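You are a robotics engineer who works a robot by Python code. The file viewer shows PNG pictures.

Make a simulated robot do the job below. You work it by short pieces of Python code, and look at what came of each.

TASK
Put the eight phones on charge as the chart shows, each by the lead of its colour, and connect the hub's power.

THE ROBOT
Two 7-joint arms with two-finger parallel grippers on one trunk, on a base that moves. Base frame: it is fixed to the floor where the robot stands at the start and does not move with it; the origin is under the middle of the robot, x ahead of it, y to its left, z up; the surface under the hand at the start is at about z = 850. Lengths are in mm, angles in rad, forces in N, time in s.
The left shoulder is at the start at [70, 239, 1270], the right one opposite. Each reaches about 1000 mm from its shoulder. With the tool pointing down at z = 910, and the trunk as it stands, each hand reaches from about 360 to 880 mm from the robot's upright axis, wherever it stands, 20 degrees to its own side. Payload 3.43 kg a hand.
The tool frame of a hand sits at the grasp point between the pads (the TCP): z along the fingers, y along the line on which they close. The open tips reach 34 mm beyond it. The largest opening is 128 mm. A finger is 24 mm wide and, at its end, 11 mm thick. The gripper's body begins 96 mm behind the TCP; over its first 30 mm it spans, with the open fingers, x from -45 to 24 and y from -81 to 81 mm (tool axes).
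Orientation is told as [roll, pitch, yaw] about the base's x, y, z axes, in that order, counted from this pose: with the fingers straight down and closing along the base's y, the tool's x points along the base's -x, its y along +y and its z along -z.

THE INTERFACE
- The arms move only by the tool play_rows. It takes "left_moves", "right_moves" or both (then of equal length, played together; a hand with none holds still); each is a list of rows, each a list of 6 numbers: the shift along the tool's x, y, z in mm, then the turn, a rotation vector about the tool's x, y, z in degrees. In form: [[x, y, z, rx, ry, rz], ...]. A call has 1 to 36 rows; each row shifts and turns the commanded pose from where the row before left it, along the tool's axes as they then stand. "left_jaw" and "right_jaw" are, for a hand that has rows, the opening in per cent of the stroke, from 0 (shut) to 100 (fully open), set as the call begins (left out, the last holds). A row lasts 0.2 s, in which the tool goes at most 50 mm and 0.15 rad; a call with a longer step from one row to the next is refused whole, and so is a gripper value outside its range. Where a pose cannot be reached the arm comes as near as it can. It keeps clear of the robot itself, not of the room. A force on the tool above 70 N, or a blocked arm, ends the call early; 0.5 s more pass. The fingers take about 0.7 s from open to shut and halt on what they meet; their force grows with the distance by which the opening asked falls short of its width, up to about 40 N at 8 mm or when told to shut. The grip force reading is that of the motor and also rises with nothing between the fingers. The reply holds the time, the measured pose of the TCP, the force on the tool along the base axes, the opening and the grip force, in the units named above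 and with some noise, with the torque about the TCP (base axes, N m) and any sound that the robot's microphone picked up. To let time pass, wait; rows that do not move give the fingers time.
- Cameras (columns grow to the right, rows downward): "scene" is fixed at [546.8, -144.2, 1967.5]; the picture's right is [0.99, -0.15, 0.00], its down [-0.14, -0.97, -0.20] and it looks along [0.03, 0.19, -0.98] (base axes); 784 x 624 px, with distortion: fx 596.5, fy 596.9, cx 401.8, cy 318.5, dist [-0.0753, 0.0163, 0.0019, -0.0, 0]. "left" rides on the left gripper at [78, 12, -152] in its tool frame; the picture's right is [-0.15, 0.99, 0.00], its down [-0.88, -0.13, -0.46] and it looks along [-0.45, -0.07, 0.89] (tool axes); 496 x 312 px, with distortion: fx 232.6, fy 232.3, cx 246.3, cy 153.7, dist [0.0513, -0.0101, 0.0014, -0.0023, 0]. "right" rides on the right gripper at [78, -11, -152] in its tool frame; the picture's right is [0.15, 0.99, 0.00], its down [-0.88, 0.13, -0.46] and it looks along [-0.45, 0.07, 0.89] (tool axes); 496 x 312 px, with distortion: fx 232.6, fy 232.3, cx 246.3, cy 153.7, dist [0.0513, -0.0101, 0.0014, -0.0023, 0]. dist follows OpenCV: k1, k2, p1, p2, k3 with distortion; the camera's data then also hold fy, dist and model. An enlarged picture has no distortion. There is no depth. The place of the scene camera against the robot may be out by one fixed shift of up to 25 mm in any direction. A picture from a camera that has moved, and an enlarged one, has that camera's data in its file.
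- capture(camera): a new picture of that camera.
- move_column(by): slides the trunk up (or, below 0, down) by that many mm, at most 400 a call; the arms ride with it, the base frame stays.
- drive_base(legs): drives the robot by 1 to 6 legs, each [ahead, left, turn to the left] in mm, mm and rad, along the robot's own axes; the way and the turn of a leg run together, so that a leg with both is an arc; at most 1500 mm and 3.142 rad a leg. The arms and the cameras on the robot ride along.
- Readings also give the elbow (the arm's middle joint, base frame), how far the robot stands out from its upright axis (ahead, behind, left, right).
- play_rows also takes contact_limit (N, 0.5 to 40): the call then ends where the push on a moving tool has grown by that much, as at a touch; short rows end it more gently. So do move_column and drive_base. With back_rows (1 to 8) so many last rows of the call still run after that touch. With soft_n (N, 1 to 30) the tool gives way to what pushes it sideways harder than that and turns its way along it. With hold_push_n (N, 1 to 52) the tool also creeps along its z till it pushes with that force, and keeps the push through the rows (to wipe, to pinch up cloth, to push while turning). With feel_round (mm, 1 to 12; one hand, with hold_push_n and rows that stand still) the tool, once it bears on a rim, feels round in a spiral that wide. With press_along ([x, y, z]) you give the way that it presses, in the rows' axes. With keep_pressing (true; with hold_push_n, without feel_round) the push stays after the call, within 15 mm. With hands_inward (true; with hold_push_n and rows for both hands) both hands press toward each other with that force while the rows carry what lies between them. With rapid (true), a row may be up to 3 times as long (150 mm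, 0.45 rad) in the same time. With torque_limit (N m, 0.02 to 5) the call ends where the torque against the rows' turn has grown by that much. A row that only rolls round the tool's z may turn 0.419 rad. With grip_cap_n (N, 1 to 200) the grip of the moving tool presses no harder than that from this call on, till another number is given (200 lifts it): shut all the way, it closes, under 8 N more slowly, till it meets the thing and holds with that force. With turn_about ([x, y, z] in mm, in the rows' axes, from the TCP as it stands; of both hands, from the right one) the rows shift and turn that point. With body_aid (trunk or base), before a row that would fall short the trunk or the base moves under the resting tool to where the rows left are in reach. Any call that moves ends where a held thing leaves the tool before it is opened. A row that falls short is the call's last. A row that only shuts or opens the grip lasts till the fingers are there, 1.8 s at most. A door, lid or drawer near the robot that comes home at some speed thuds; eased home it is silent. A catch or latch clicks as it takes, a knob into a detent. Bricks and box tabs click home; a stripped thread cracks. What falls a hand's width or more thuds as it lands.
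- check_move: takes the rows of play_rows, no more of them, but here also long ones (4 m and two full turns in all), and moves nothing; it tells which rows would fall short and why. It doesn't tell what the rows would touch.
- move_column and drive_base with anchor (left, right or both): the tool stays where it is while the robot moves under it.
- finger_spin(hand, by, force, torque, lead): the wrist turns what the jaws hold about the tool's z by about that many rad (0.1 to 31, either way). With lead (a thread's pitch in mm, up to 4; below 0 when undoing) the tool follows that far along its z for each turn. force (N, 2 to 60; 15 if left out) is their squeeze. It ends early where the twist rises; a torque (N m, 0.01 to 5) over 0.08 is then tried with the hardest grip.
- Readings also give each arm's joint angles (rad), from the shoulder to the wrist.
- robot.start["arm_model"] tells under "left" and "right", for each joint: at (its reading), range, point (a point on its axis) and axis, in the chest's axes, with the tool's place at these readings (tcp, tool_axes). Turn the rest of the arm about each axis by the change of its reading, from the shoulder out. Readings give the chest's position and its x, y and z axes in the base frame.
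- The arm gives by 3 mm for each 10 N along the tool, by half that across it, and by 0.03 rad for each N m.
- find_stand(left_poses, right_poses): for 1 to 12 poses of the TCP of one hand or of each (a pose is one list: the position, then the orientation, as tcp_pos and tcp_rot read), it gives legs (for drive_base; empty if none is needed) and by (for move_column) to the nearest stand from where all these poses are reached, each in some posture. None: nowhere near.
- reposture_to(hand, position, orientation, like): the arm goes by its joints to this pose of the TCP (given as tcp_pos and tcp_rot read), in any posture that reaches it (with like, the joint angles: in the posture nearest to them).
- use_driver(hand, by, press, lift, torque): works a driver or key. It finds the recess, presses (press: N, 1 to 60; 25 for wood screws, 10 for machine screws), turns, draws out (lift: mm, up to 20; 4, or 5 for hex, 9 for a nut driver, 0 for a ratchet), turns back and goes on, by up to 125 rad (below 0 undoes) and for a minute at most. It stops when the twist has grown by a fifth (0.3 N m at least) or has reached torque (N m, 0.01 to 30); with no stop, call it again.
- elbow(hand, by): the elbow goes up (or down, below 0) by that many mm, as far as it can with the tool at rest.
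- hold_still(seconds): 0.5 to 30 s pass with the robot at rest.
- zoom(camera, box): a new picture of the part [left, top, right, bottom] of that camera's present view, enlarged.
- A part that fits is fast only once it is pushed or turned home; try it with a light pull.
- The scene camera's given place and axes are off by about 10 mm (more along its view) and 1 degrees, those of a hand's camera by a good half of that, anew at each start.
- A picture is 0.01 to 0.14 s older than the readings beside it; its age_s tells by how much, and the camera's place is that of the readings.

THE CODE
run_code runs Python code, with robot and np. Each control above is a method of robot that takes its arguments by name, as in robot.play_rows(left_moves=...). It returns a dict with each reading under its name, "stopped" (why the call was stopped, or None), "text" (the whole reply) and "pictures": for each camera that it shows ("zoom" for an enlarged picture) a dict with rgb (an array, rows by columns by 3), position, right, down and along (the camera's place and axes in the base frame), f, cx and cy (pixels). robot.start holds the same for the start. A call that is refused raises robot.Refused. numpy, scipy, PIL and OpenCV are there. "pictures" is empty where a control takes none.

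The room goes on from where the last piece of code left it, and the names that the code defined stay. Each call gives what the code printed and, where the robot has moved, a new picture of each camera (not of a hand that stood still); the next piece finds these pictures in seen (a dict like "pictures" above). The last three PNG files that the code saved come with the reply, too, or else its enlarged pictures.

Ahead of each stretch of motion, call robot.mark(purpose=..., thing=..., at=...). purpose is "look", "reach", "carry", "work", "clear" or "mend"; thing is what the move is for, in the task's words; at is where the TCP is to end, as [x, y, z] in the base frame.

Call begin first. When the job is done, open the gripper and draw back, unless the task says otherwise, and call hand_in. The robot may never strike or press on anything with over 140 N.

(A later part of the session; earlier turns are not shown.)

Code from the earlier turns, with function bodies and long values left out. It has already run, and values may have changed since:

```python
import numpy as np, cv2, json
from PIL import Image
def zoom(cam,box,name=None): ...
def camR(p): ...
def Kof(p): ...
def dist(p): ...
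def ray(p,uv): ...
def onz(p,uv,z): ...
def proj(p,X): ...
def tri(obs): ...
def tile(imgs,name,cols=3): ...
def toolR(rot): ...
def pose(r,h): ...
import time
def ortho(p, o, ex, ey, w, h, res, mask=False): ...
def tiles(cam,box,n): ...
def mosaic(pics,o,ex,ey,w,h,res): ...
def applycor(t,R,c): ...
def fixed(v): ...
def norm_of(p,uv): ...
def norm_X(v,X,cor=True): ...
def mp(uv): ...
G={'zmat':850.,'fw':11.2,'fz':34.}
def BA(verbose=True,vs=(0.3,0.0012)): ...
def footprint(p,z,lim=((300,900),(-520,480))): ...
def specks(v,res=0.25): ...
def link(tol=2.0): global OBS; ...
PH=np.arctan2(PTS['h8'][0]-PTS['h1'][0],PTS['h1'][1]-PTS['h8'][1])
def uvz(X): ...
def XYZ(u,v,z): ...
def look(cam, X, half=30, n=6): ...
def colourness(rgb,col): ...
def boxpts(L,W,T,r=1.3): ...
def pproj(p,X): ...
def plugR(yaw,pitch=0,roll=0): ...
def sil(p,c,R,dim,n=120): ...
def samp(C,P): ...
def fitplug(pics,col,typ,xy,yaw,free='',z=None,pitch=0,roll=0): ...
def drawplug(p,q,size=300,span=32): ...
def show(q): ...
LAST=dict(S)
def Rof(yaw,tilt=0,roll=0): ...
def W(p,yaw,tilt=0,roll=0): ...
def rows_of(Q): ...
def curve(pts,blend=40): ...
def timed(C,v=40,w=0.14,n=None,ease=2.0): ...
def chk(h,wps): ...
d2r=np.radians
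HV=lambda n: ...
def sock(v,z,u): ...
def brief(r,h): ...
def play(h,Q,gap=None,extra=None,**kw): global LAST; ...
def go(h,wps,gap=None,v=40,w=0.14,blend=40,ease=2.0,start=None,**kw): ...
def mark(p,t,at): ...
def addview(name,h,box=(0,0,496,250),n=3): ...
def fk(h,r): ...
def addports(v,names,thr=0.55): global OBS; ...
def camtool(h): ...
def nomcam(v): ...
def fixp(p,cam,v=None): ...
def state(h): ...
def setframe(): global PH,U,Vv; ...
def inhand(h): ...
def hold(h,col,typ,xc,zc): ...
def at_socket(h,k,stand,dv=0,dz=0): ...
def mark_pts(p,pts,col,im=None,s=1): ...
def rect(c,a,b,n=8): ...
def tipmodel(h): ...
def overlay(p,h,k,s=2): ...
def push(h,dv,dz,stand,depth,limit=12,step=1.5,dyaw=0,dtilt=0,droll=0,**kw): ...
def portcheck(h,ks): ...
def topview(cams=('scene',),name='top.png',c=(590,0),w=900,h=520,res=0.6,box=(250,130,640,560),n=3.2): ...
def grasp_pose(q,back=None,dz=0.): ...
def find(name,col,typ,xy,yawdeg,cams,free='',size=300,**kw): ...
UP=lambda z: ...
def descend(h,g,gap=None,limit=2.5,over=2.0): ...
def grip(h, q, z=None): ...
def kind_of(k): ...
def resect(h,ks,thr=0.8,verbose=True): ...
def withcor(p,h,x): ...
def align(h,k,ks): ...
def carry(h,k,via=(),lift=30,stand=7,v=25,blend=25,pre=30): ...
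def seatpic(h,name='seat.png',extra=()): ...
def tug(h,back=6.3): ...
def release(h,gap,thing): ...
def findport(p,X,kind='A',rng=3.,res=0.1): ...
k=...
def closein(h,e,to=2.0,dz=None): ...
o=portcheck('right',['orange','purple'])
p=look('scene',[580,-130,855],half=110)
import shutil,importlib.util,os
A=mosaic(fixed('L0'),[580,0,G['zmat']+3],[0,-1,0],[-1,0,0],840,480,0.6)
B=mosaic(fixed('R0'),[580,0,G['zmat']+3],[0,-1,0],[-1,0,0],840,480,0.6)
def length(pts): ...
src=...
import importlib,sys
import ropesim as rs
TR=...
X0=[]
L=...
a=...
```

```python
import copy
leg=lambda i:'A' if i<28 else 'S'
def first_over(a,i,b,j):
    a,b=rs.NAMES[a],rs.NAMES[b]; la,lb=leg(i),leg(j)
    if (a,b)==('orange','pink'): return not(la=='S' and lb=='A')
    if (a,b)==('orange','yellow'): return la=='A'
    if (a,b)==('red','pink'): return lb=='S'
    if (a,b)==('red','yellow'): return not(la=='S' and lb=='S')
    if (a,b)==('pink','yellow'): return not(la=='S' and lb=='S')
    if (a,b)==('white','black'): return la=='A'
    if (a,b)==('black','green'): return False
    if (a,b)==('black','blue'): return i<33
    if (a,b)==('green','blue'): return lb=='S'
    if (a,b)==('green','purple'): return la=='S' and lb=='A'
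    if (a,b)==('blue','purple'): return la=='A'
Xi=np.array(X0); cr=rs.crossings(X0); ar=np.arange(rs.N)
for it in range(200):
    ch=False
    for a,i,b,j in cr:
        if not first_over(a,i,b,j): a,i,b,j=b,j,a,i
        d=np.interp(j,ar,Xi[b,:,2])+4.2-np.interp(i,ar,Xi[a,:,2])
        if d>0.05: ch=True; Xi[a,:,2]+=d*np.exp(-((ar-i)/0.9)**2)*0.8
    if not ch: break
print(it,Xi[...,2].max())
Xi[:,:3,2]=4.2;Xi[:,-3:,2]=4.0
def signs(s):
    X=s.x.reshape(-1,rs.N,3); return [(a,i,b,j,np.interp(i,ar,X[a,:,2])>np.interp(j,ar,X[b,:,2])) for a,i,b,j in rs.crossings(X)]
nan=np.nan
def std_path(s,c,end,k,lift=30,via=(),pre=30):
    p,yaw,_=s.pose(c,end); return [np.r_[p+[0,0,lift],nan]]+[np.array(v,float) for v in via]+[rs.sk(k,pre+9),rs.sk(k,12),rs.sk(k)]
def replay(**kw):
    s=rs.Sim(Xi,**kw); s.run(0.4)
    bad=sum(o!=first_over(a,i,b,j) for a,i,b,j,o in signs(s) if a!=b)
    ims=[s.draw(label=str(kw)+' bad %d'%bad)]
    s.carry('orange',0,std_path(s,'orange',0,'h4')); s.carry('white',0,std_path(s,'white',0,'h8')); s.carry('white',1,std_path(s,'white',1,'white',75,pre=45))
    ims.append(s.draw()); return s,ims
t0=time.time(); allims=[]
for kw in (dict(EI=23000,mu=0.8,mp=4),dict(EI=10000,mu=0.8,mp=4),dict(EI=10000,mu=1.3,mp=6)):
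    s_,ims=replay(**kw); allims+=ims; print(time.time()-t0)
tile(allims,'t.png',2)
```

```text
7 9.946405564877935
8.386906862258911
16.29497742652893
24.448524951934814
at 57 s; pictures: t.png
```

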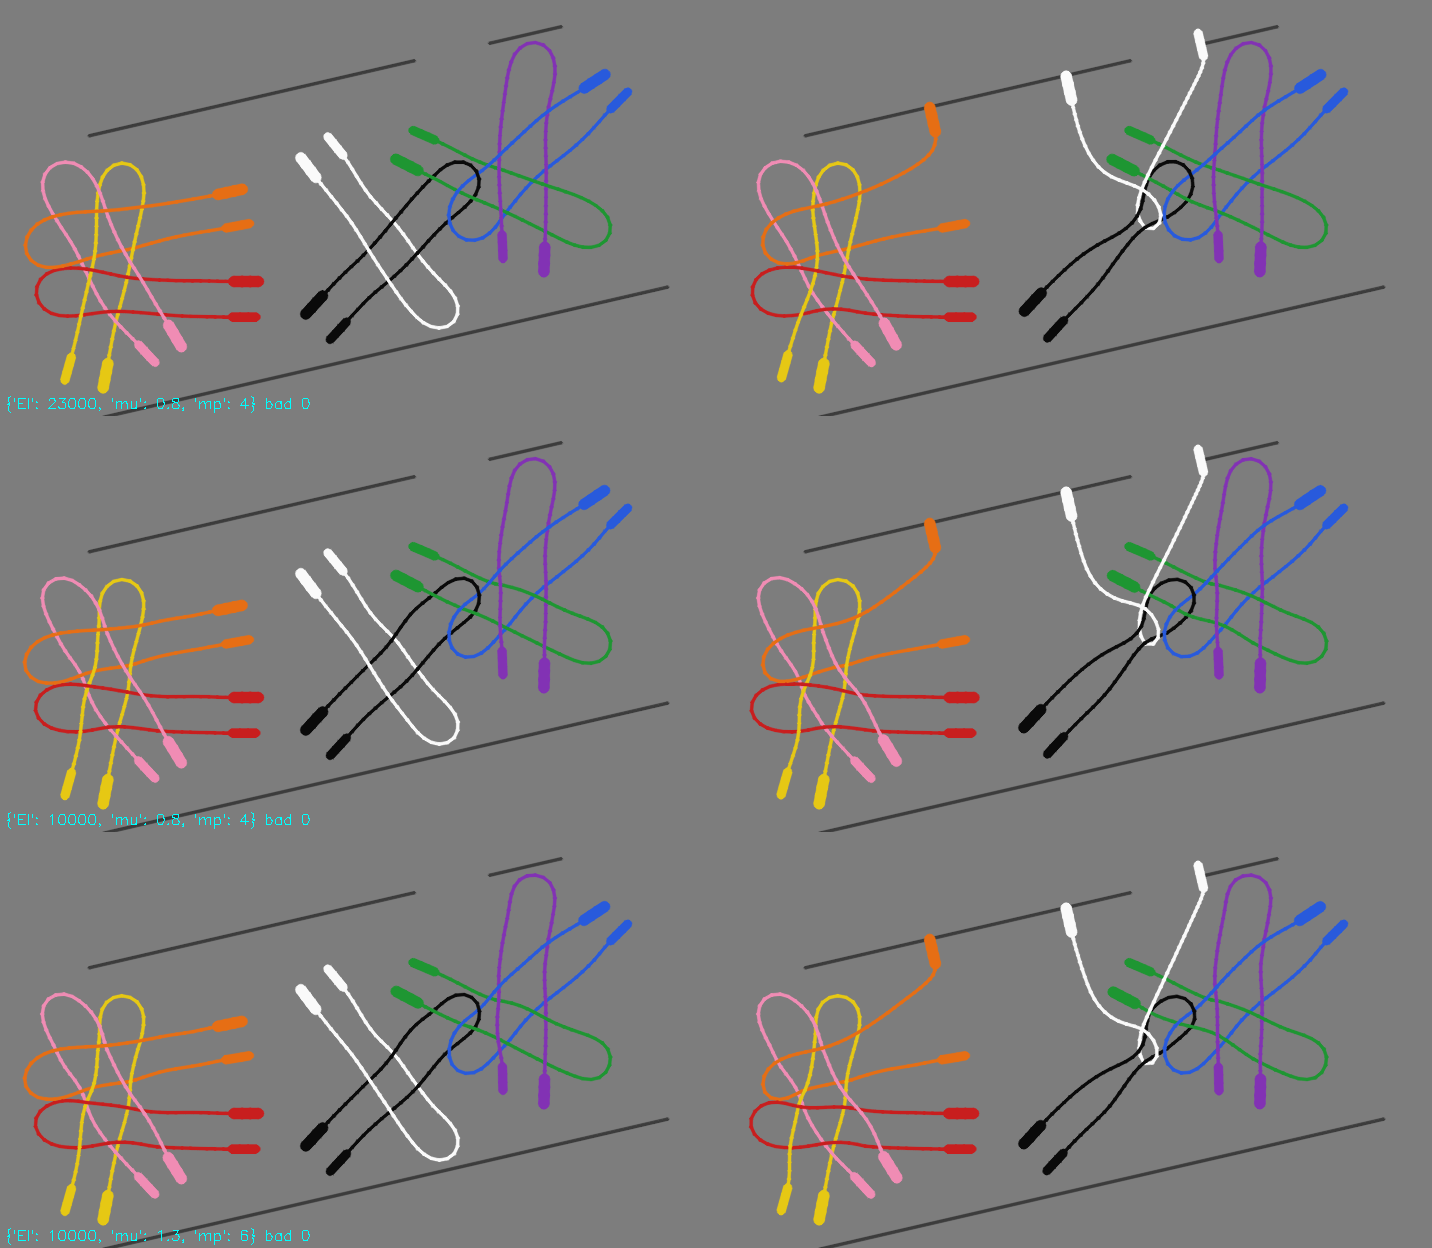

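```python
src2=r'''
from ropesim import *
nan=np.nan
PORT=dict(red='h3',blue='h1',yellow='h5',green='h2',pink='h7',orange='h4',white='h8',purple='h6')
def target(c,end,swap=False):
    if c=='black': return ('IN','OUT')[end^int(swap)]
    return c if end else PORT[c]
def gen_path(s,c,end,k,H=90,umid=None):
    p,yaw,_=s.pose(c,end); e=sk(k,45,0); D=np.linalg.norm(e[:2]-p[:2])
    if yaw>np.radians(78): yaw-=2*np.pi
    path=[np.r_[p+[0,0,min(H,40)],yaw]]
    if D>120:
        for f,hh in ((0.25,H),(0.7,max(H,e[2]*0.5+H*0.5))):
            m=np.r_[p*(1-f)+e[:3]*f,yaw*(1-f)+PH*f]; m[2]=hh
            if umid is not None: m[:3]+=U*(umid-m[:3]@U)
            elif m[:3]@U>660: m[:3]+=U*(660-m[:3]@U)
            path.append(m)
    return path+[e,sk(k,12),sk(k)]
def blockers(s,c,end,k):
    p=sk(k)[:3]; b=NAMES.index(c)
    seg=s.seg[s.seg//N!=b]; Q=np.concatenate([s.x[seg]*(1-t)+s.x[seg+1]*t for t in (0,.5)])-p; ids=np.tile(seg,2)
    m=(Q@U>-32)&(Q@U<12)&(np.abs(Q@Vv)<np.where(Q[:,2]>40,31,24)+s.r[ids]-1.8)&(Q[:,2]>-7)&(Q[:,2]<125)
    return sorted({NAMES[i//N] for i in ids[m]})
def do(s,c,end,k=None,path=None,**kw):
    k=k or target(c,end); p,yaw,pit,cov=s.status(c,end); bl=blockers(s,c,end,k)
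    tm,te=s.carry(c,end,path or gen_path(s,c,end,k,**kw))
    return dict(c=c,end=end,k=k,p=p,yaw=yaw,pit=pit,cov=cov,bl=bl,tm=tm,te=te)
def fmt(r): return '%s%s->%s at %s yaw %.0f pit %.0f cov %s block %s T %.0f/%.0f'%(r['c'],'AS'[r['end']],r['k'],np.round(r['p']),np.degrees(r['yaw']),np.degrees(r['pit']),r['cov'],r['bl'],r['tm'],r['te'])
'''
open('ropeplan.py','w').write(src2); import ropeplan as rp; importlib.reload(rp)
SIM0,_=replay(EI=20000,mu=0.9,mp=4)
def tryplan(s0,plan,name='t.png',res=1.65,cols=3):
    s=copy.deepcopy(s0); ims=[]
    for st in plan:
        c,end=st[:2]; kw=st[2] if len(st)>2 else {}
        r=rp.do(s,c,end,**kw); print(rp.fmt(r)); ims.append(s.draw(res,c+'AS'[end]))
    tile(ims,name,cols); return s
t0=time.time()
s1=tryplan(SIM0,[('pink',0),('red',0),('yellow',0),('blue',0,dict(H=120)),('green',0),('purple',0,dict(H=110)),('black',0),('black',1,dict(H=110)),('purple',1),('green',1),('blue',1),('orange',1),('red',1),('yellow',1),('pink',1)])
print(time.time()-t0)
```

```text
pinkA->h7 at [428. 210.   4.] yaw -152 pit -0 cov ['red'] block [] T 22/16
redA->h3 at [493. 124.   4.] yaw -90 pit 0 cov [] block [] T 16/16
yellowA->h5 at [377. 294.   4.] yaw 169 pit 0 cov [] block [] T 43/18
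blueA->h1 at [ 735. -296.    4.] yaw -56 pit 0 cov [] block [] T 73/26
greenA->h2 at [633. -73.   4.] yaw 56 pit 0 cov ['blue', 'white'] block [] T 51/24
purpleA->h6 at [ 539. -226.    4.] yaw -144 pit 0 cov [] block [] T 28/13
blackA->IN at [466.  42.   4.] yaw 137 pit 0 cov [] block [] T 13/13
blackS->OUT at [435.  14.   4.] yaw 137 pit 0 cov [] block [] T 14/13
purpleS->purple at [ 542. -182.    4.] yaw -173 pit 0 cov [] block [] T 36/19
greenS->green at [666. -94.   4.] yaw 85 pit 0 cov ['purple', 'white'] block [] T 66/48
blueS->blue at [ 653. -176.    4.] yaw -91 pit 0 cov [] block [] T 79/46
orangeS->orange at [560. 133.   4.] yaw -79 pit 0 cov [] block [] T 71/45
redS->red at [450. 137.   4.] yaw -113 pit 0 cov [] block [] T 45/43
yellowS->yellow at [403. 335.   4.] yaw 162 pit 0 cov [] block [] T 43/39
pinkS->pink at [482. 237.   4.] yaw 166 pit 0 cov [] block [] T 39/39
50.1794319152832
at 57 s; pictures: t.png
```

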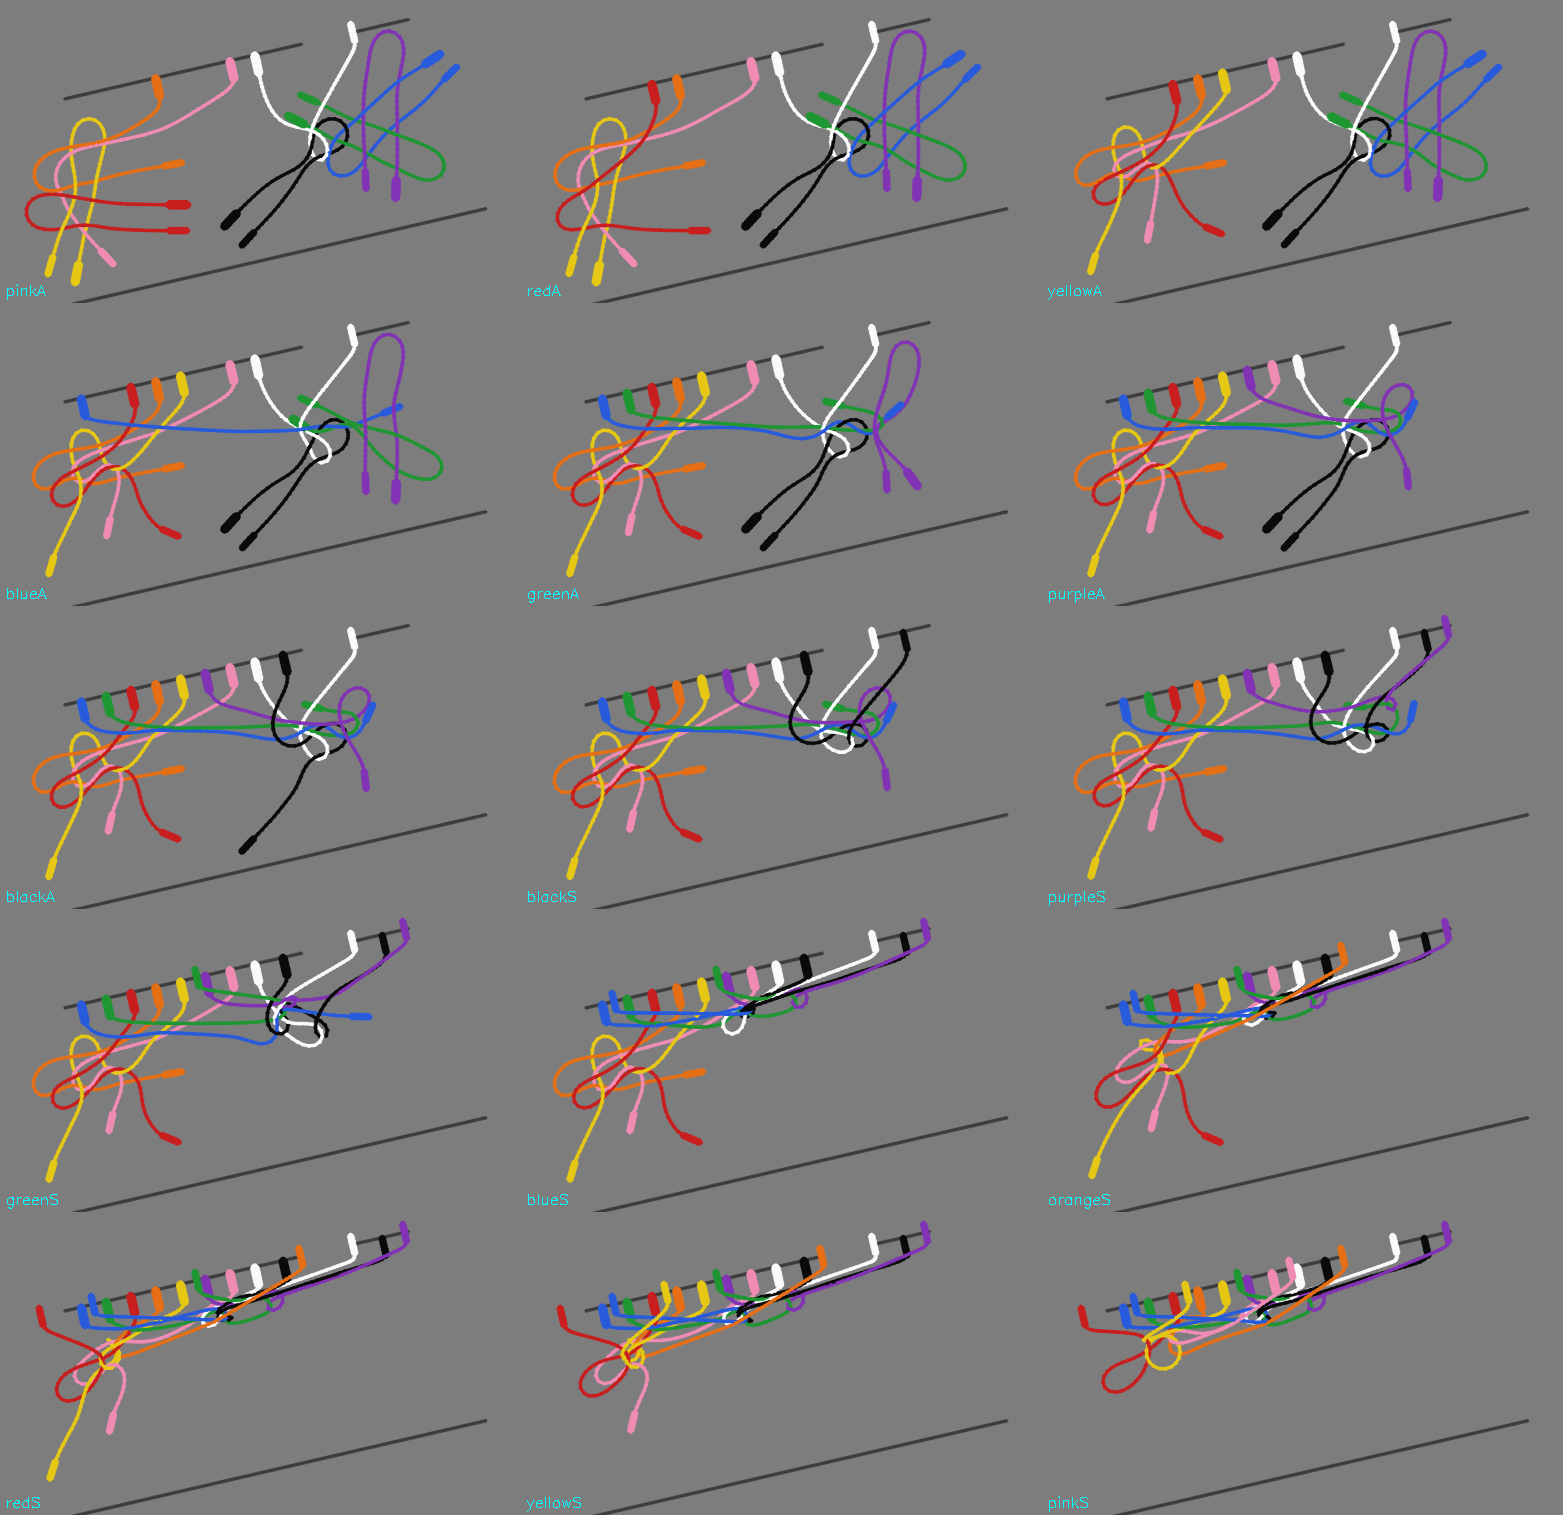

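```python
def t2xy(P): return np.array([(590-(r-432.5)*0.6,-(k-749.5)*0.6) for k,r in P])
def morph(s,targets,t=0.6):
    # draw the nodes of each lead toward traced lines
    T={}
    for c,(P,rng) in targets.items():
        Q,_=rs.resample(P,300); b=rs.NAMES.index(c)*rs.N; T[c]=(Q,b+np.arange(*rng))
    for k in range(int(t/0.0015)):
        for Q,ids in T.values():
            j=np.linalg.norm(s.x[ids,None,:2]-Q[None],axis=2).argmin(1); d=Q[j]-s.x[ids,:2]; n=np.linalg.norm(d,axis=1)+1e-9
            s.x[ids,:2]+=d*np.minimum(1,0.12/n)[:,None]
        s.step()
    s.run(0.3)
SIM=copy.deepcopy(SIM0)
morph(SIM,{'white':(t2xy([(754,232),(762,262),(790,292),(850,310),(910,322),(945,345),(957,390),(950,440),(930,472)]),(5,24))})
Image.fromarray(SIM.draw(0.7)).save('t.png')
srch=r'''
import sys,pickle,time,copy,numpy as np
import ropesim as rs, ropeplan as rp
from multiprocessing import Pool
def sub(s,names):
    ids=[rs.NAMES.index(c) for c in names]; X=s.x.reshape(-1,rs.N,3)[ids]; fx={k:v[1] for k,v in s.fix.items() if k[0] in names}
    return X,fx
def mk(X,fx,names):
    rs.NAMES[:]=names; s=rs.Sim(X,EI=20000,mu=0.9,mp=4,muc=0.25)
    for k,p in fx.items(): s.fix[k]=(s.idx(*k),p)
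    return s
def slack(s):
    s=copy.deepcopy(s); L0=s.L.copy(); free=np.tile((np.arange(rs.N)>2)&(np.arange(rs.N)<rs.N-4),s.n)[:-1]
    for d in np.arange(0,100,0.25):
        s.L=L0-free*d/51
        for _ in range(3): s.step()
        if s.T.max()>140: break
    return d
def job(a):
    s,hist,cost,(c,end,k,kw)=a; s=copy.deepcopy(s); r=rp.do(s,c,end,k,**kw); r['kw']=kw
    cost+=3*len(r['cov'])+3*len(r['bl'])+max(0,r['tm']-40)/25+(3 if abs(r['pit'])>0.08 or r['p'][2]>6 else 0)
    rem=[(cc,e) for cc in rs.NAMES for e in (0,1) if (cc,e) not in s.fix]
    h=sum(1.0*len(s.status(cc,e)[3]) for cc,e in rem)+r['te']/25
    if not rem: r['slack']=slack(s); h-=r['slack']/8
    return s,hist+[r],cost,h
if __name__=='__main__':
    s0=pickle.load(open('s0.pkl','rb')); names=['white','black','green','blue','purple']
    X,fx=sub(s0,names); s=mk(X,fx,names); beam=[(s,[],0,0)]; pool=Pool(2)
    for lev in range(8):
        jobs=[]
        for s,hist,cost,h in beam:
            done={r['k'] for r in hist}
            for c in names:
                for e in (0,1):
                    if (c,e) in s.fix: continue
                    ks=[k for k in('IN','OUT') if k not in done] if c=='black' else [rp.target(c,e)]
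                    for k in ks:
                        if k=='blue' and not {'h1','h2'}<=done: continue
                        if k=='green' and 'h6' not in done: continue
                        if k=='purple' and 'OUT' not in done: continue
                        for kw in ([dict(H=115)]+([dict(H=70,umid=520)] if k in('h1','h2','h6','blue') else [])): jobs.append((s,hist,cost,(c,e,k,kw)))
        out=pool.map(job,jobs,chunksize=2); out.sort(key=lambda o:o[2]+o[3]); beam=[];cnt={}
        for o in out:
            key=frozenset(r['k'] for r in o[1]); cnt[key]=cnt.get(key,0)+1
            if cnt[key]<=(2 if lev<6 else 8) or lev==7: beam.append(o)
        beam=beam[:16] if lev<7 else beam
        pickle.dump((lev,[(o[1],o[2],o[3],o[0].x) for o in beam]),open('beam.pkl','wb')); print(lev,len(jobs),flush=True)
'''
open('srch.py','w').write(srch)
import pickle,subprocess
pickle.dump(SIM,open('s0.pkl','wb'))
proc=subprocess.Popen([sys.executable,'srch.py'],stdout=open('srch.log','w'),stderr=subprocess.STDOUT,env=dict(os.environ,OMP_NUM_THREADS='1',OPENBLAS_NUM_THREADS='1'))
time.sleep(60); print(open('srch.log').read())
```

```text
Traceback (most recent call last):
  File "code54", line 67, in <module>
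    pickle.dump(SIM,open('s0.pkl','wb'))
    ~~~~~~~~~~~^^^^^^^^^^^^^^^^^^^^^^^^^
_pickle.PicklingError: Can't pickle <class 'ropesim.Sim'>: it's not the same object as ropesim.Sim
at 57 s; pictures: t.png
```

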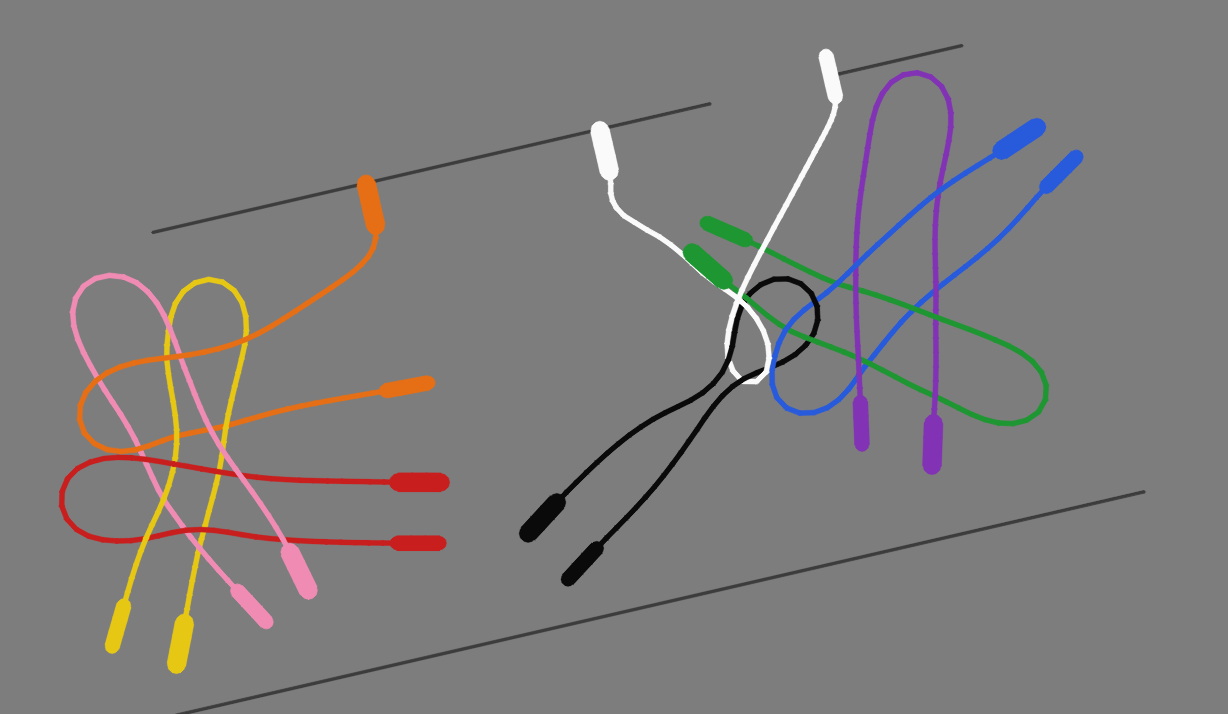

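```python
importlib.reload(rs); importlib.reload(rp)
CS=fixed('S0')[0]['position']
def t2xyz(P):
    out=[]
    for k,r,z in P:
        X=np.array([590-(r-432.5)*0.6,-(k-749.5)*0.6,G['zmat']+3]); X=CS+(X-CS)*(CS[2]-G['zmat']-z)/(CS[2]-X[2]); out.append([X[0],X[1],z])
    return np.array(out)
def plugpts(k): p=rs.sk(k)[:3]; return np.array([p+12.5*rs.U,p,p-18*rs.U])
Xn=Xi.copy()
w=np.vstack([plugpts('h8'),t2xyz([(762,262,30),(790,292,16),(850,310,6),(910,322,4),(945,345,5),(957,390,8),(950,440,8),(932,472,5),(912,465,2),(906,440,2),(922,405,12),(945,355,28),(975,295,55),(1003,235,88),(1025,170,118)]),plugpts('white')[::-1]])
Xn[4],L=rs.resample(w); print('white',L)
k=t2xyz([(665,655,4),(684,640,4),(712,622,4),(800,552,2),(840,512,2),(880,465,3),(910,428,6),(935,392,2),(965,364,2),(995,366,4),(1013,395,8),(1000,424,3),(950,438,2),(912,453,6),(885,475,3),(845,520,2),(800,572,2),(742,655,4),(723,683,4),(712,700,4)])
Xn[5],L=rs.resample(k); print('black',L)
o=np.vstack([plugpts('h4'),t2xyz([(473,325,35),(455,368,18),(400,402,6),(335,425,8),(250,428,10),(190,420,6),(152,437,6),(142,470,4),(165,510,4),(215,532,6),(260,539,2),(310,535,2),(390,510,2),(490,489,4),(523,483,4),(545,479,4)])])
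Xn[0],L=rs.resample(o); print('orange',L)
def first_over2(a,i,b,j):
    n=(rs.NAMES[a],rs.NAMES[b])
    if n==('white','white'): return False
    if n==('black','black'): return True
    if n[0]=='white': return not(n[1]=='black' and 27<i<34)
    return first_over(a,i,b,j)
def settle(Xn,rule):
    cr=rs.crossings(Xn); Xn=Xn.copy()
    for it in range(300):
        ch=False
        for a,i,b,j in cr:
            if not rule(a,i,b,j): a,i,b,j=b,j,a,i
            d=np.interp(j,ar,Xn[b,:,2])+4.2-np.interp(i,ar,Xn[a,:,2])
            if d>0.05: ch=True; Xn[a,:,2]+=d*np.exp(-((ar-i)/0.9)**2)*0.8
        if not ch: break
    return Xn
print([(round(i,1),rs.NAMES[b],round(j,1)) for a,i,b,j in rs.crossings(Xn) if a==4])
Xn=settle(Xn,first_over2)
SIM=rs.Sim(Xn,EI=17000,mu=1.0,mp=4,muc=0.25); SIM.L[:]=562/57
for c,e,k in (('orange',0,'h4'),('white',0,'h8'),('white',1,'white')): SIM.put(c,e,rs.sk(k)[:3],rs.PH)
SIM.run(0.6)
print([(rs.NAMES[a],round(i,1),rs.NAMES[b],round(j,1),o) for a,i,b,j,o in signs(SIM) if a in(4,5)])
Image.fromarray(SIM.draw(0.7)).save('t.png')
```

```text
Traceback (most recent call last):
  File "code55", line 2, in <module>
    importlib.reload(rs); importlib.reload(rp)
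    ~~~~~~~~~~~~~~~~^^^^
ImportError: module ropesim not in sys.modules
at 57 s; pictures: none, as the robot has not moved
```

```python
import sys
sys.path.insert(0,os.getcwd())
import ropesim as rs, ropeplan as rp
CS=fixed('S0')[0]['position']
def t2xyz(P):
    out=[]
    for k,r,z in P:
        X=np.array([590-(r-432.5)*0.6,-(k-749.5)*0.6,G['zmat']+3]); X=CS+(X-CS)*(CS[2]-G['zmat']-z)/(CS[2]-X[2]); out.append([X[0],X[1],z])
    return np.array(out)
def plugpts(k): p=rs.sk(k)[:3]; return np.array([p+12.5*rs.U,p,p-18*rs.U])
Xn=Xi.copy()
w=np.vstack([plugpts('h8'),t2xyz([(762,262,30),(790,292,16),(850,310,6),(910,322,4),(945,345,5),(957,390,8),(950,440,8),(932,472,5),(912,465,2),(906,440,2),(922,405,12),(945,355,28),(975,295,55),(1003,235,88),(1025,170,118)]),plugpts('white')[::-1]])
Xn[4],L=rs.resample(w); print('white',L)
k=t2xyz([(665,655,4),(684,640,4),(712,622,4),(800,552,2),(840,512,2),(880,465,3),(910,428,6),(935,392,2),(965,364,2),(995,366,4),(1013,395,8),(1000,424,3),(950,438,2),(912,453,6),(885,475,3),(845,520,2),(800,572,2),(742,655,4),(723,683,4),(712,700,4)])
Xn[5],L=rs.resample(k); print('black',L)
o=np.vstack([plugpts('h4'),t2xyz([(473,325,35),(455,368,18),(400,402,6),(335,425,8),(250,428,10),(190,420,6),(152,437,6),(142,470,4),(165,510,4),(215,532,6),(260,539,2),(310,535,2),(390,510,2),(490,489,4),(523,483,4),(545,479,4)])])
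Xn[0],L=rs.resample(o); print('orange',L)
def first_over2(a,i,b,j):
    n=(rs.NAMES[a],rs.NAMES[b])
    if n==('white','white'): return False
    if n==('black','black'): return True
    if n[0]=='white': return not(n[1]=='black' and 27<i<34)
    return first_over(a,i,b,j)
def settle(Xn,rule):
    cr=rs.crossings(Xn); Xn=Xn.copy()
    for it in range(300):
        ch=False
        for a,i,b,j in cr:
            if not rule(a,i,b,j): a,i,b,j=b,j,a,i
            d=np.interp(j,ar,Xn[b,:,2])+4.2-np.interp(i,ar,Xn[a,:,2])
            if d>0.05: ch=True; Xn[a,:,2]+=d*np.exp(-((ar-i)/0.9)**2)*0.8
        if not ch: break
    return Xn
print([(round(i,1),rs.NAMES[b],round(j,1)) for a,i,b,j in rs.crossings(Xn) if a==4])
Xn=settle(Xn,first_over2)
SIM=rs.Sim(Xn,EI=17000,mu=1.0,mp=4,muc=0.25); SIM.L[:]=562/57
for c,e,k in (('orange',0,'h4'),('white',0,'h8'),('white',1,'white')): SIM.put(c,e,rs.sk(k)[:3],rs.PH)
SIM.run(0.6)
print([(rs.NAMES[a],round(float(i),1),rs.NAMES[b],round(float(j),1),bool(o)) for a,i,b,j,o in signs(SIM) if a in(4,5)])
Image.fromarray(SIM.draw(0.7)).save('t.png')
```

```text
white 559.2419950459862
black 562.6483133740956
orange 569.947650051509
[(np.float64(19.0), 'white', np.float64(36.6)), (np.float64(20.1), 'black', np.float64(25.0)), (np.float64(24.4), 'black', np.float64(35.0)), (np.float64(28.9), 'black', np.float64(37.9)), (np.float64(30.6), 'black', np.float64(20.3)), (np.float64(22.6), 'green', np.float64(7.8)), (np.float64(33.2), 'green', np.float64(5.9)), (np.float64(38.3), 'green', np.float64(51.3))]
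[('white', 0.0, 'white', 2.0, False), ('white', 18.0, 'white', 35.6, False), ('white', 54.5, 'white', 56.5, True), ('white', 20.3, 'black', 25.0, True), ('white', 24.5, 'black', 34.5, True), ('white', 28.4, 'black', 37.5, False), ('white', 29.7, 'black', 20.3, False), ('white', 22.4, 'green', 8.4, True), ('white', 33.0, 'green', 5.2, True), ('white', 36.8, 'green', 52.2, True), ('black', 23.6, 'green', 6.6, False), ('black', 32.1, 'green', 10.6, False), ('black', 28.6, 'blue', 19.3, True), ('black', 34.0, 'blue', 23.8, False)]
at 57 s; pictures: t.png
```

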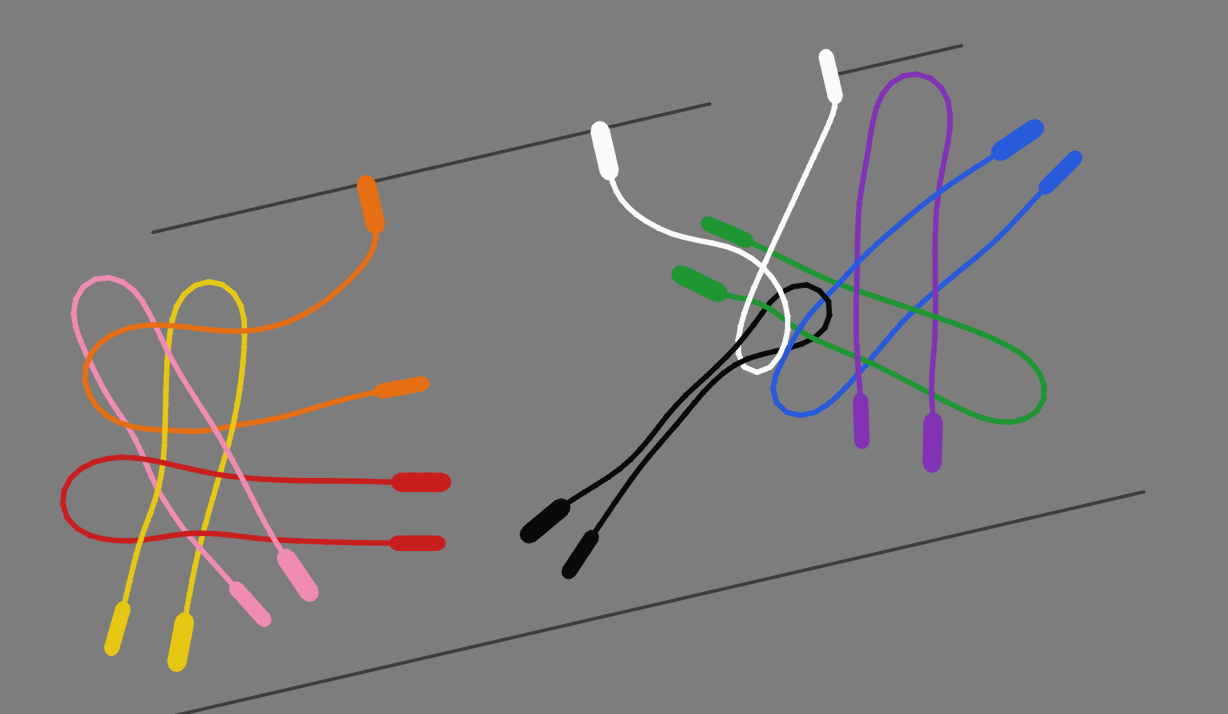

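```python
import pickle,subprocess
pickle.dump(SIM.__dict__,open('s0.pkl','wb'))
s_=open('srch.py').read().replace("s0=pickle.load(open('s0.pkl','rb'));","s0=rs.Sim.__new__(rs.Sim); s0.__dict__=pickle.load(open('s0.pkl','rb'));").replace("EI=20000,mu=0.9","EI=17000,mu=1.0")
open('srch.py','w').write(s_)
proc=subprocess.Popen([sys.executable,'srch.py'],stdout=open('srch.log','w'),stderr=subprocess.STDOUT,env=dict(os.environ,OMP_NUM_THREADS='1',OPENBLAS_NUM_THREADS='1'))
time.sleep(100); print(open('srch.log').read(),proc.poll())
```

```text
0 10
 None
at 57 s; pictures: none, as the robot has not moved
```

```python
time.sleep(100); print(open('srch.log').read(),proc.poll())
```

```text
0 10
 None
at 57 s; pictures: none, as the robot has not moved
```

```python
print(open('srch.log').read(), proc.poll())
time.sleep(120); print(open('srch.log').read(),proc.poll())
```

```text
0 10
1 80
 None
0 10
1 80
 None
at 57 s; pictures: none, as the robot has not moved
```

```python
time.sleep(280); print(open('srch.log').read(),proc.poll())
```

```text
0 10
1 80
2 106
 None
at 57 s; pictures: none, as the robot has not moved
```

```python
time.sleep(290); print(open('srch.log').read(),proc.poll())
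```

```text
0 10
1 80
2 106
3 88
4 72
5 52
6 34
7 17
 0
at 57 s; pictures: none, as the robot has not moved
```

```python
time.sleep(290); print(open('srch.log').read(),proc.poll())
```

```text
0 10
1 80
2 106
3 88
4 72
5 52
6 34
7 17
 0
at 57 s; pictures: none, as the robot has not moved
```

```python
time.sleep(290); print(open('srch.log').read(),proc.poll())
def showbeam(n=10):
    lev,B=pickle.load(open('beam.pkl','rb')); print(lev)
    for h,c,hh,x in B[:n]: print(round(c,1),round(hh,1),' | '.join('%s%s>%s%s%s%s T%.0f'%(r['c'][:4],'AS'[r['end']],r['k'][:3],'*' if 'umid' in r['kw'] else '',r['cov'] or '',' B'+str(r['bl']) if r['bl'] else '',r['tm']) for r in h),h[-1].get('slack'))
    return B
B=showbeam(16)
```

```text
0 10
1 80
2 106
3 88
4 72
5 52
6 34
7 17
 0
7
6.1 -11.0 purpA>h6* T37 | greeA>h2 T40 | blueA>h1* T57 | blacA>OUT T24 | blueS>blu* T114 | greeS>gre T54 | blacS>IN T52 | purpS>pur T78 99.75
3.8 -3.7 purpA>h6* T37 | greeA>h2 T40 | blueA>h1* T57 | blacS>OUT T24 | blueS>blu* T88 | greeS>gre T48 | purpS>pur T60 | blacA>IN T36 39.5
4.8 -4.3 purpA>h6* T37 | greeA>h2 T40 | blueA>h1* T57 | blacS>OUT T24 | blueS>blu* T88 | blacA>IN T48 | purpS>pur T86 | greeS>gre T38 44.75
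4.4 -3.9 purpA>h6* T37 | greeA>h2 T40 | blueA>h1* T57 | blacS>OUT T24 | blueS>blu* T88 | greeS>gre T48 | blacA>IN T47 | purpS>pur T69 44.5
4.3 -3.3 purpA>h6* T37 | greeA>h2 T40 | blueA>h1* T57 | blacS>OUT T24 | blueS>blu* T88 | blacA>IN T48 | greeS>gre T43 | purpS>pur T70 39.75
12.2 -10.9 blacS>OUT T19 | purpS>pur T23 | purpA>h6 T41 | greeA>h2* T41 | blacA>IN T24 | blueA>h1* T73 | blueS>blu* T73 | greeS>gre['black', 'green', 'purple'] T52 99.75
8.3 -6.8 purpA>h6* T37 | greeA>h2 T40 | blueA>h1* T57 | blacA>OUT T24 | blacS>IN T18 | purpS>pur T42 | blueS>blu* T74 | greeS>gre['purple'] T44 64.25
6.6 -5.0 purpA>h6* T37 | greeA>h2 T40 | blueA>h1* T57 | blacA>OUT T24 | blueS>blu* T114 | purpS>pur T89 | greeS>gre T62 | blacS>IN T42 51.75
7.2 -5.6 purpA>h6* T37 | greeA>h2 T40 | blueA>h1* T57 | blacA>OUT T24 | blueS>blu* T114 | purpS>pur T89 | blacS>IN T62 | greeS>gre T58 55.0
5.0 -3.2 purpA>h6* T37 | greeA>h2 T40 | blueA>h1* T57 | blacS>OUT T24 | blueS>blu* T88 | purpS>pur T73 | blacA>IN T44 | greeS>gre T63 38.25
8.6 -6.3 purpA>h6* T37 | greeA>h2 T40 | blueA>h1* T57 | blacS>IN T24 | greeS>gre['white'] T82 | blueS>blu* T61 | blacA>OUT T63 | purpS>pur T76 62.0
7.8 -4.8 purpA>h6* T37 | greeA>h2 T40 | blueA>h1* T57 | blacA>IN T24 | greeS>gre['white'] T87 | blacS>OUT T38 | purpS>pur T64 | blueS>blu* T73 51.75
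5.0 -1.9 purpA>h6* T37 | greeA>h2 T40 | blueA>h1* T57 | blacS>OUT T24 | blueS>blu* T88 | purpS>pur T73 | greeS>gre T48 | blacA>IN T58 33.5
10.5 -7.1 purpA>h6* T37 | greeA>h2 T40 | blueA>h1* T57 | blueS>blu* T64 | blacA>IN T32 | blacS>OUT T66 | purpS>pur T76 | greeS>gre['white'] T50 66.75
8.6 -4.6 purpA>h6* T37 | greeA>h2 T40 | blueA>h1* T57 | blacA>IN T24 | greeS>gre['white'] T87 | blacS>OUT T38 | purpS>pur T64 | blueS>blu T91 50.0
15.2 -6.7 purpA>h6* T37 | greeA>h2 T40 | blueA>h1* T57 | blacA>OUT T24 | blacS>IN T18 | purpS>pur T42 | blueS>blu T89 | greeS>gre['black', 'purple', 'white'] T51 65.25
at 57 s; pictures: none, as the robot has not moved
```

```python
near=dict(H=70,umid=520)
s1=tryplan(SIM,[('pink',0),('red',0),('yellow',0),('purple',0,near),('green',0,dict(H=115)),('blue',0,near),('black',1,dict(H=115)),('blue',1,near),('green',1,dict(H=115)),('black',0,dict(H=115)),('purple',1,dict(H=115)),('orange',1),('red',1),('yellow',1),('pink',1)])
```

```text
pinkA->h7 at [426. 210.   4.] yaw -146 pit -0 cov [] block [] T 20/18
redA->h3 at [493. 124.   4.] yaw -90 pit 0 cov [] block [] T 18/18
yellowA->h5 at [378. 294.   4.] yaw 169 pit 0 cov [] block [] T 47/23
purpleA->h6 at [ 518. -232.    4.] yaw 179 pit 0 cov [] block [] T 38/20
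greenA->h2 at [631. -67.   4.] yaw 80 pit 0 cov [] block [] T 39/19
blueA->h1 at [ 733. -294.    4.] yaw -56 pit 0 cov [] block [] T 58/20
blackS->OUT at [440.  16.   4.] yaw 147 pit 0 cov [] block [] T 20/17
blueS->blue at [ 659. -217.    4.] yaw -66 pit 0 cov [] block [] T 93/54
greenS->green at [663. -99.   4.] yaw -47 pit 0 cov [] block [] T 54/31
blackA->IN at [482.  33.   4.] yaw 171 pit 0 cov [] block [] T 38/40
purpleS->purple at [594. -21.   4.] yaw -132 pit 0 cov [] block [] T 95/34
orangeS->orange at [560. 137.   4.] yaw -80 pit 0 cov [] block [] T 79/47
redS->red at [450. 134.   4.] yaw -94 pit 0 cov [] block [] T 47/33
yellowS->yellow at [407. 333.   4.] yaw 162 pit 0 cov [] block [] T 34/33
pinkS->pink at [509. 230.   4.] yaw 179 pit 0 cov [] block [] T 44/31
at 57 s; pictures: t.png
```

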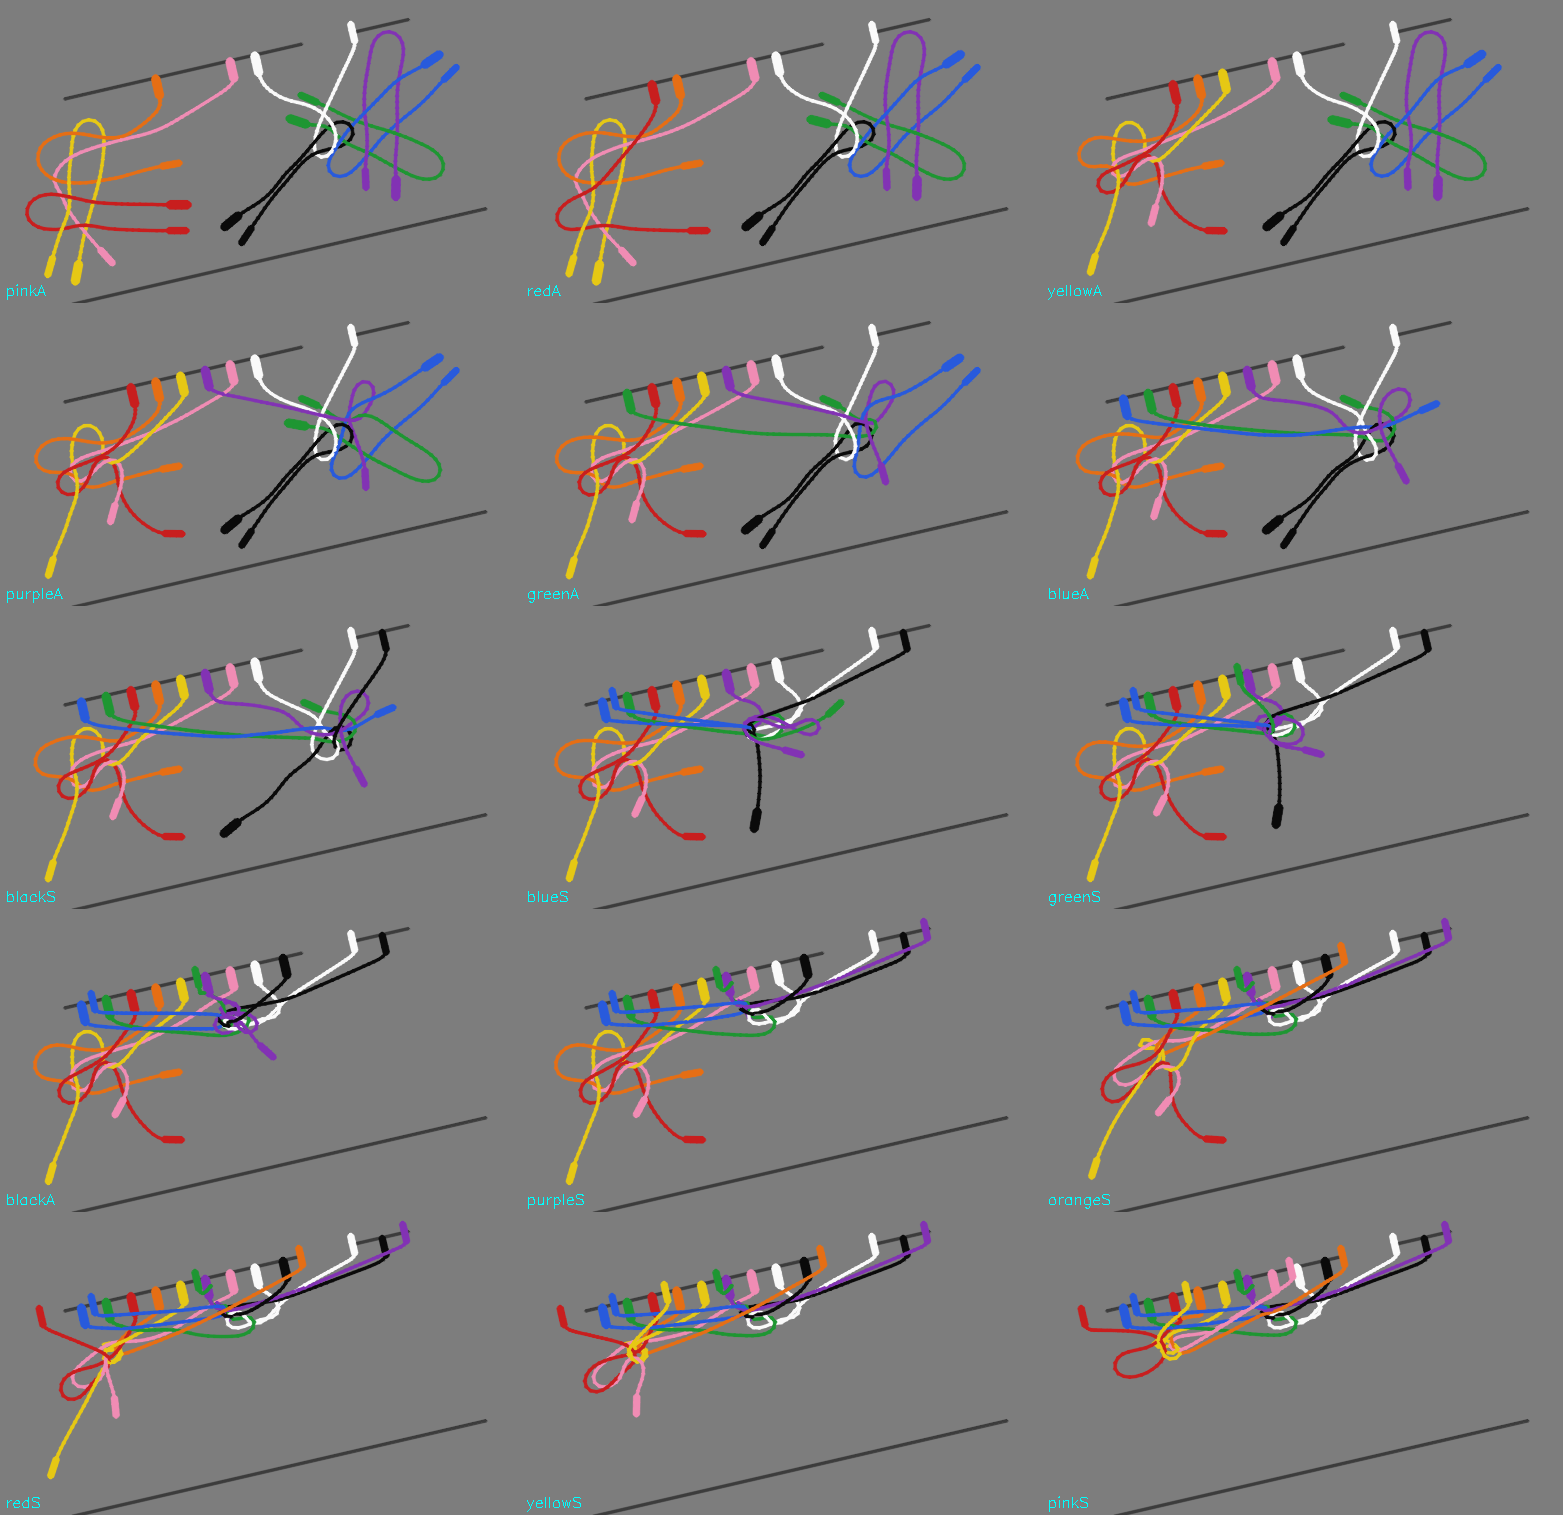

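```python
def P_(u,v,z,yaw=None): return np.r_[u*rs.U+v*rs.Vv+z*rs.EZ,rs.PH if yaw is None else d2r(yaw)]
def bluepath(s,far,z):
    p,yaw,_=s.pose('blue',0)
    return [np.r_[p+[0,0,50],yaw],P_(540,-280,80,-20),P_(520,0,80,30),P_(540,far,z,50),P_(540,far,z,50),P_(640,150,90),rs.sk('h1',45),rs.sk('h1',12),rs.sk('h1')]
ims=[]
for order,far,z in ((0,330,150),(0,200,400),(1,330,150)):
    s=copy.deepcopy(SIM)
    if order: rp.do(s,'purple',0,**near); rp.do(s,'green',0,H=115)
    r=rp.do(s,'blue',0,path=bluepath(s,far,z)); print(rp.fmt(r)); ims.append(s.draw(1.2,str((order,far,z))))
tile(ims,'t.png',2)
```

```text
blueA->h1 at [ 734. -294.    4.] yaw -56 pit 0 cov [] block [] T 89/19
blueA->h1 at [ 734. -294.    4.] yaw -56 pit 0 cov [] block [] T 92/19
blueA->h1 at [ 732. -292.    4.] yaw -56 pit 0 cov [] block [] T 70/17
at 57 s; pictures: t.png
```

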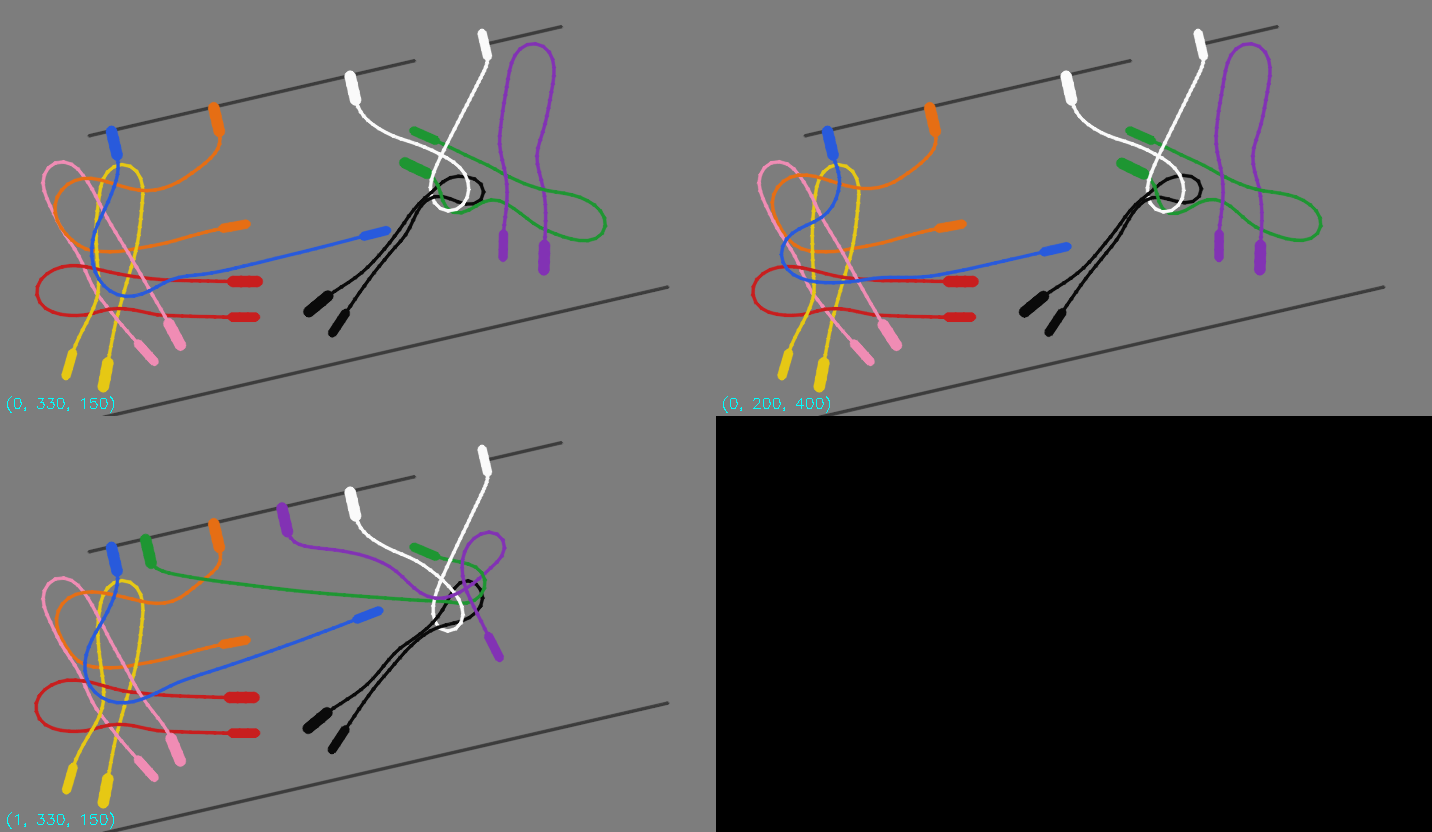

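```python
def virt(w,th,sh=(0,0)):
    c=np.array(LAST['robot x, y, heading'][:2]); p=np.array(w[:2])-c-np.array(sh); cs,sn=np.cos(-th),np.sin(-th)
    return np.r_[c+[cs*p[0]-sn*p[1],sn*p[0]+cs*p[1]],w[2],w[3]-th,w[4:]]
def short(t): return 'ok' if 'every row' in t else t[t.find('(row'):][:95]
def reach(h,w,th,sh=(0,0),mid=None):
    w=virt(w,th,sh); m=W([560,-150 if h=='right' else 150,1020],w[3]*0.5)
    return short(chk(h,[m,w]))
T={'blueA':W([735,-294,884],d2r(-56)),'h1':W(XYZ(706,128,922),PH),'bluephone':W(XYZ(720,108,1012),PH),'purpleph':W(XYZ(720,-420,1012),PH),'OUT':W(XYZ(704,-382,922),PH),
'far200':W(XYZ(540,200,1130),d2r(40)),'far260':W(XYZ(540,260,1080),d2r(40)),'far260b':W(XYZ(620,260,1100),d2r(40))}
for th,sh in ((13,(0,0)),(22,(0,0)),(13,(-27,117))):
    print(th,sh)
    for k,w in T.items(): print('  ',k,reach('right',w,d2r(th),sh))
```

```text
13 (0, 0)
   blueA ok
   h1 ok
   bluephone ok
   purpleph ok
   OUT ok
   far200 ok
   far260 ok
   far260b (row 2: joint 2 at its end (1 is at the shoulder); short by 6.0 mm and 0.0 rad; no clear postur
22 (0, 0)
   blueA ok
   h1 ok
   bluephone ok
   purpleph ok
   OUT ok
   far200 ok
   far260 ok
   far260b ok
13 (-27, 117)
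   blueA ok
   h1 ok
   bluephone ok
   purpleph (row 2: joint 7 at its end (1 is at the shoulder); short by 12.0 mm and 0.0 rad; another postur
   OUT ok
   far200 ok
   far260 ok
   far260b ok
at 57 s; pictures: scene
```

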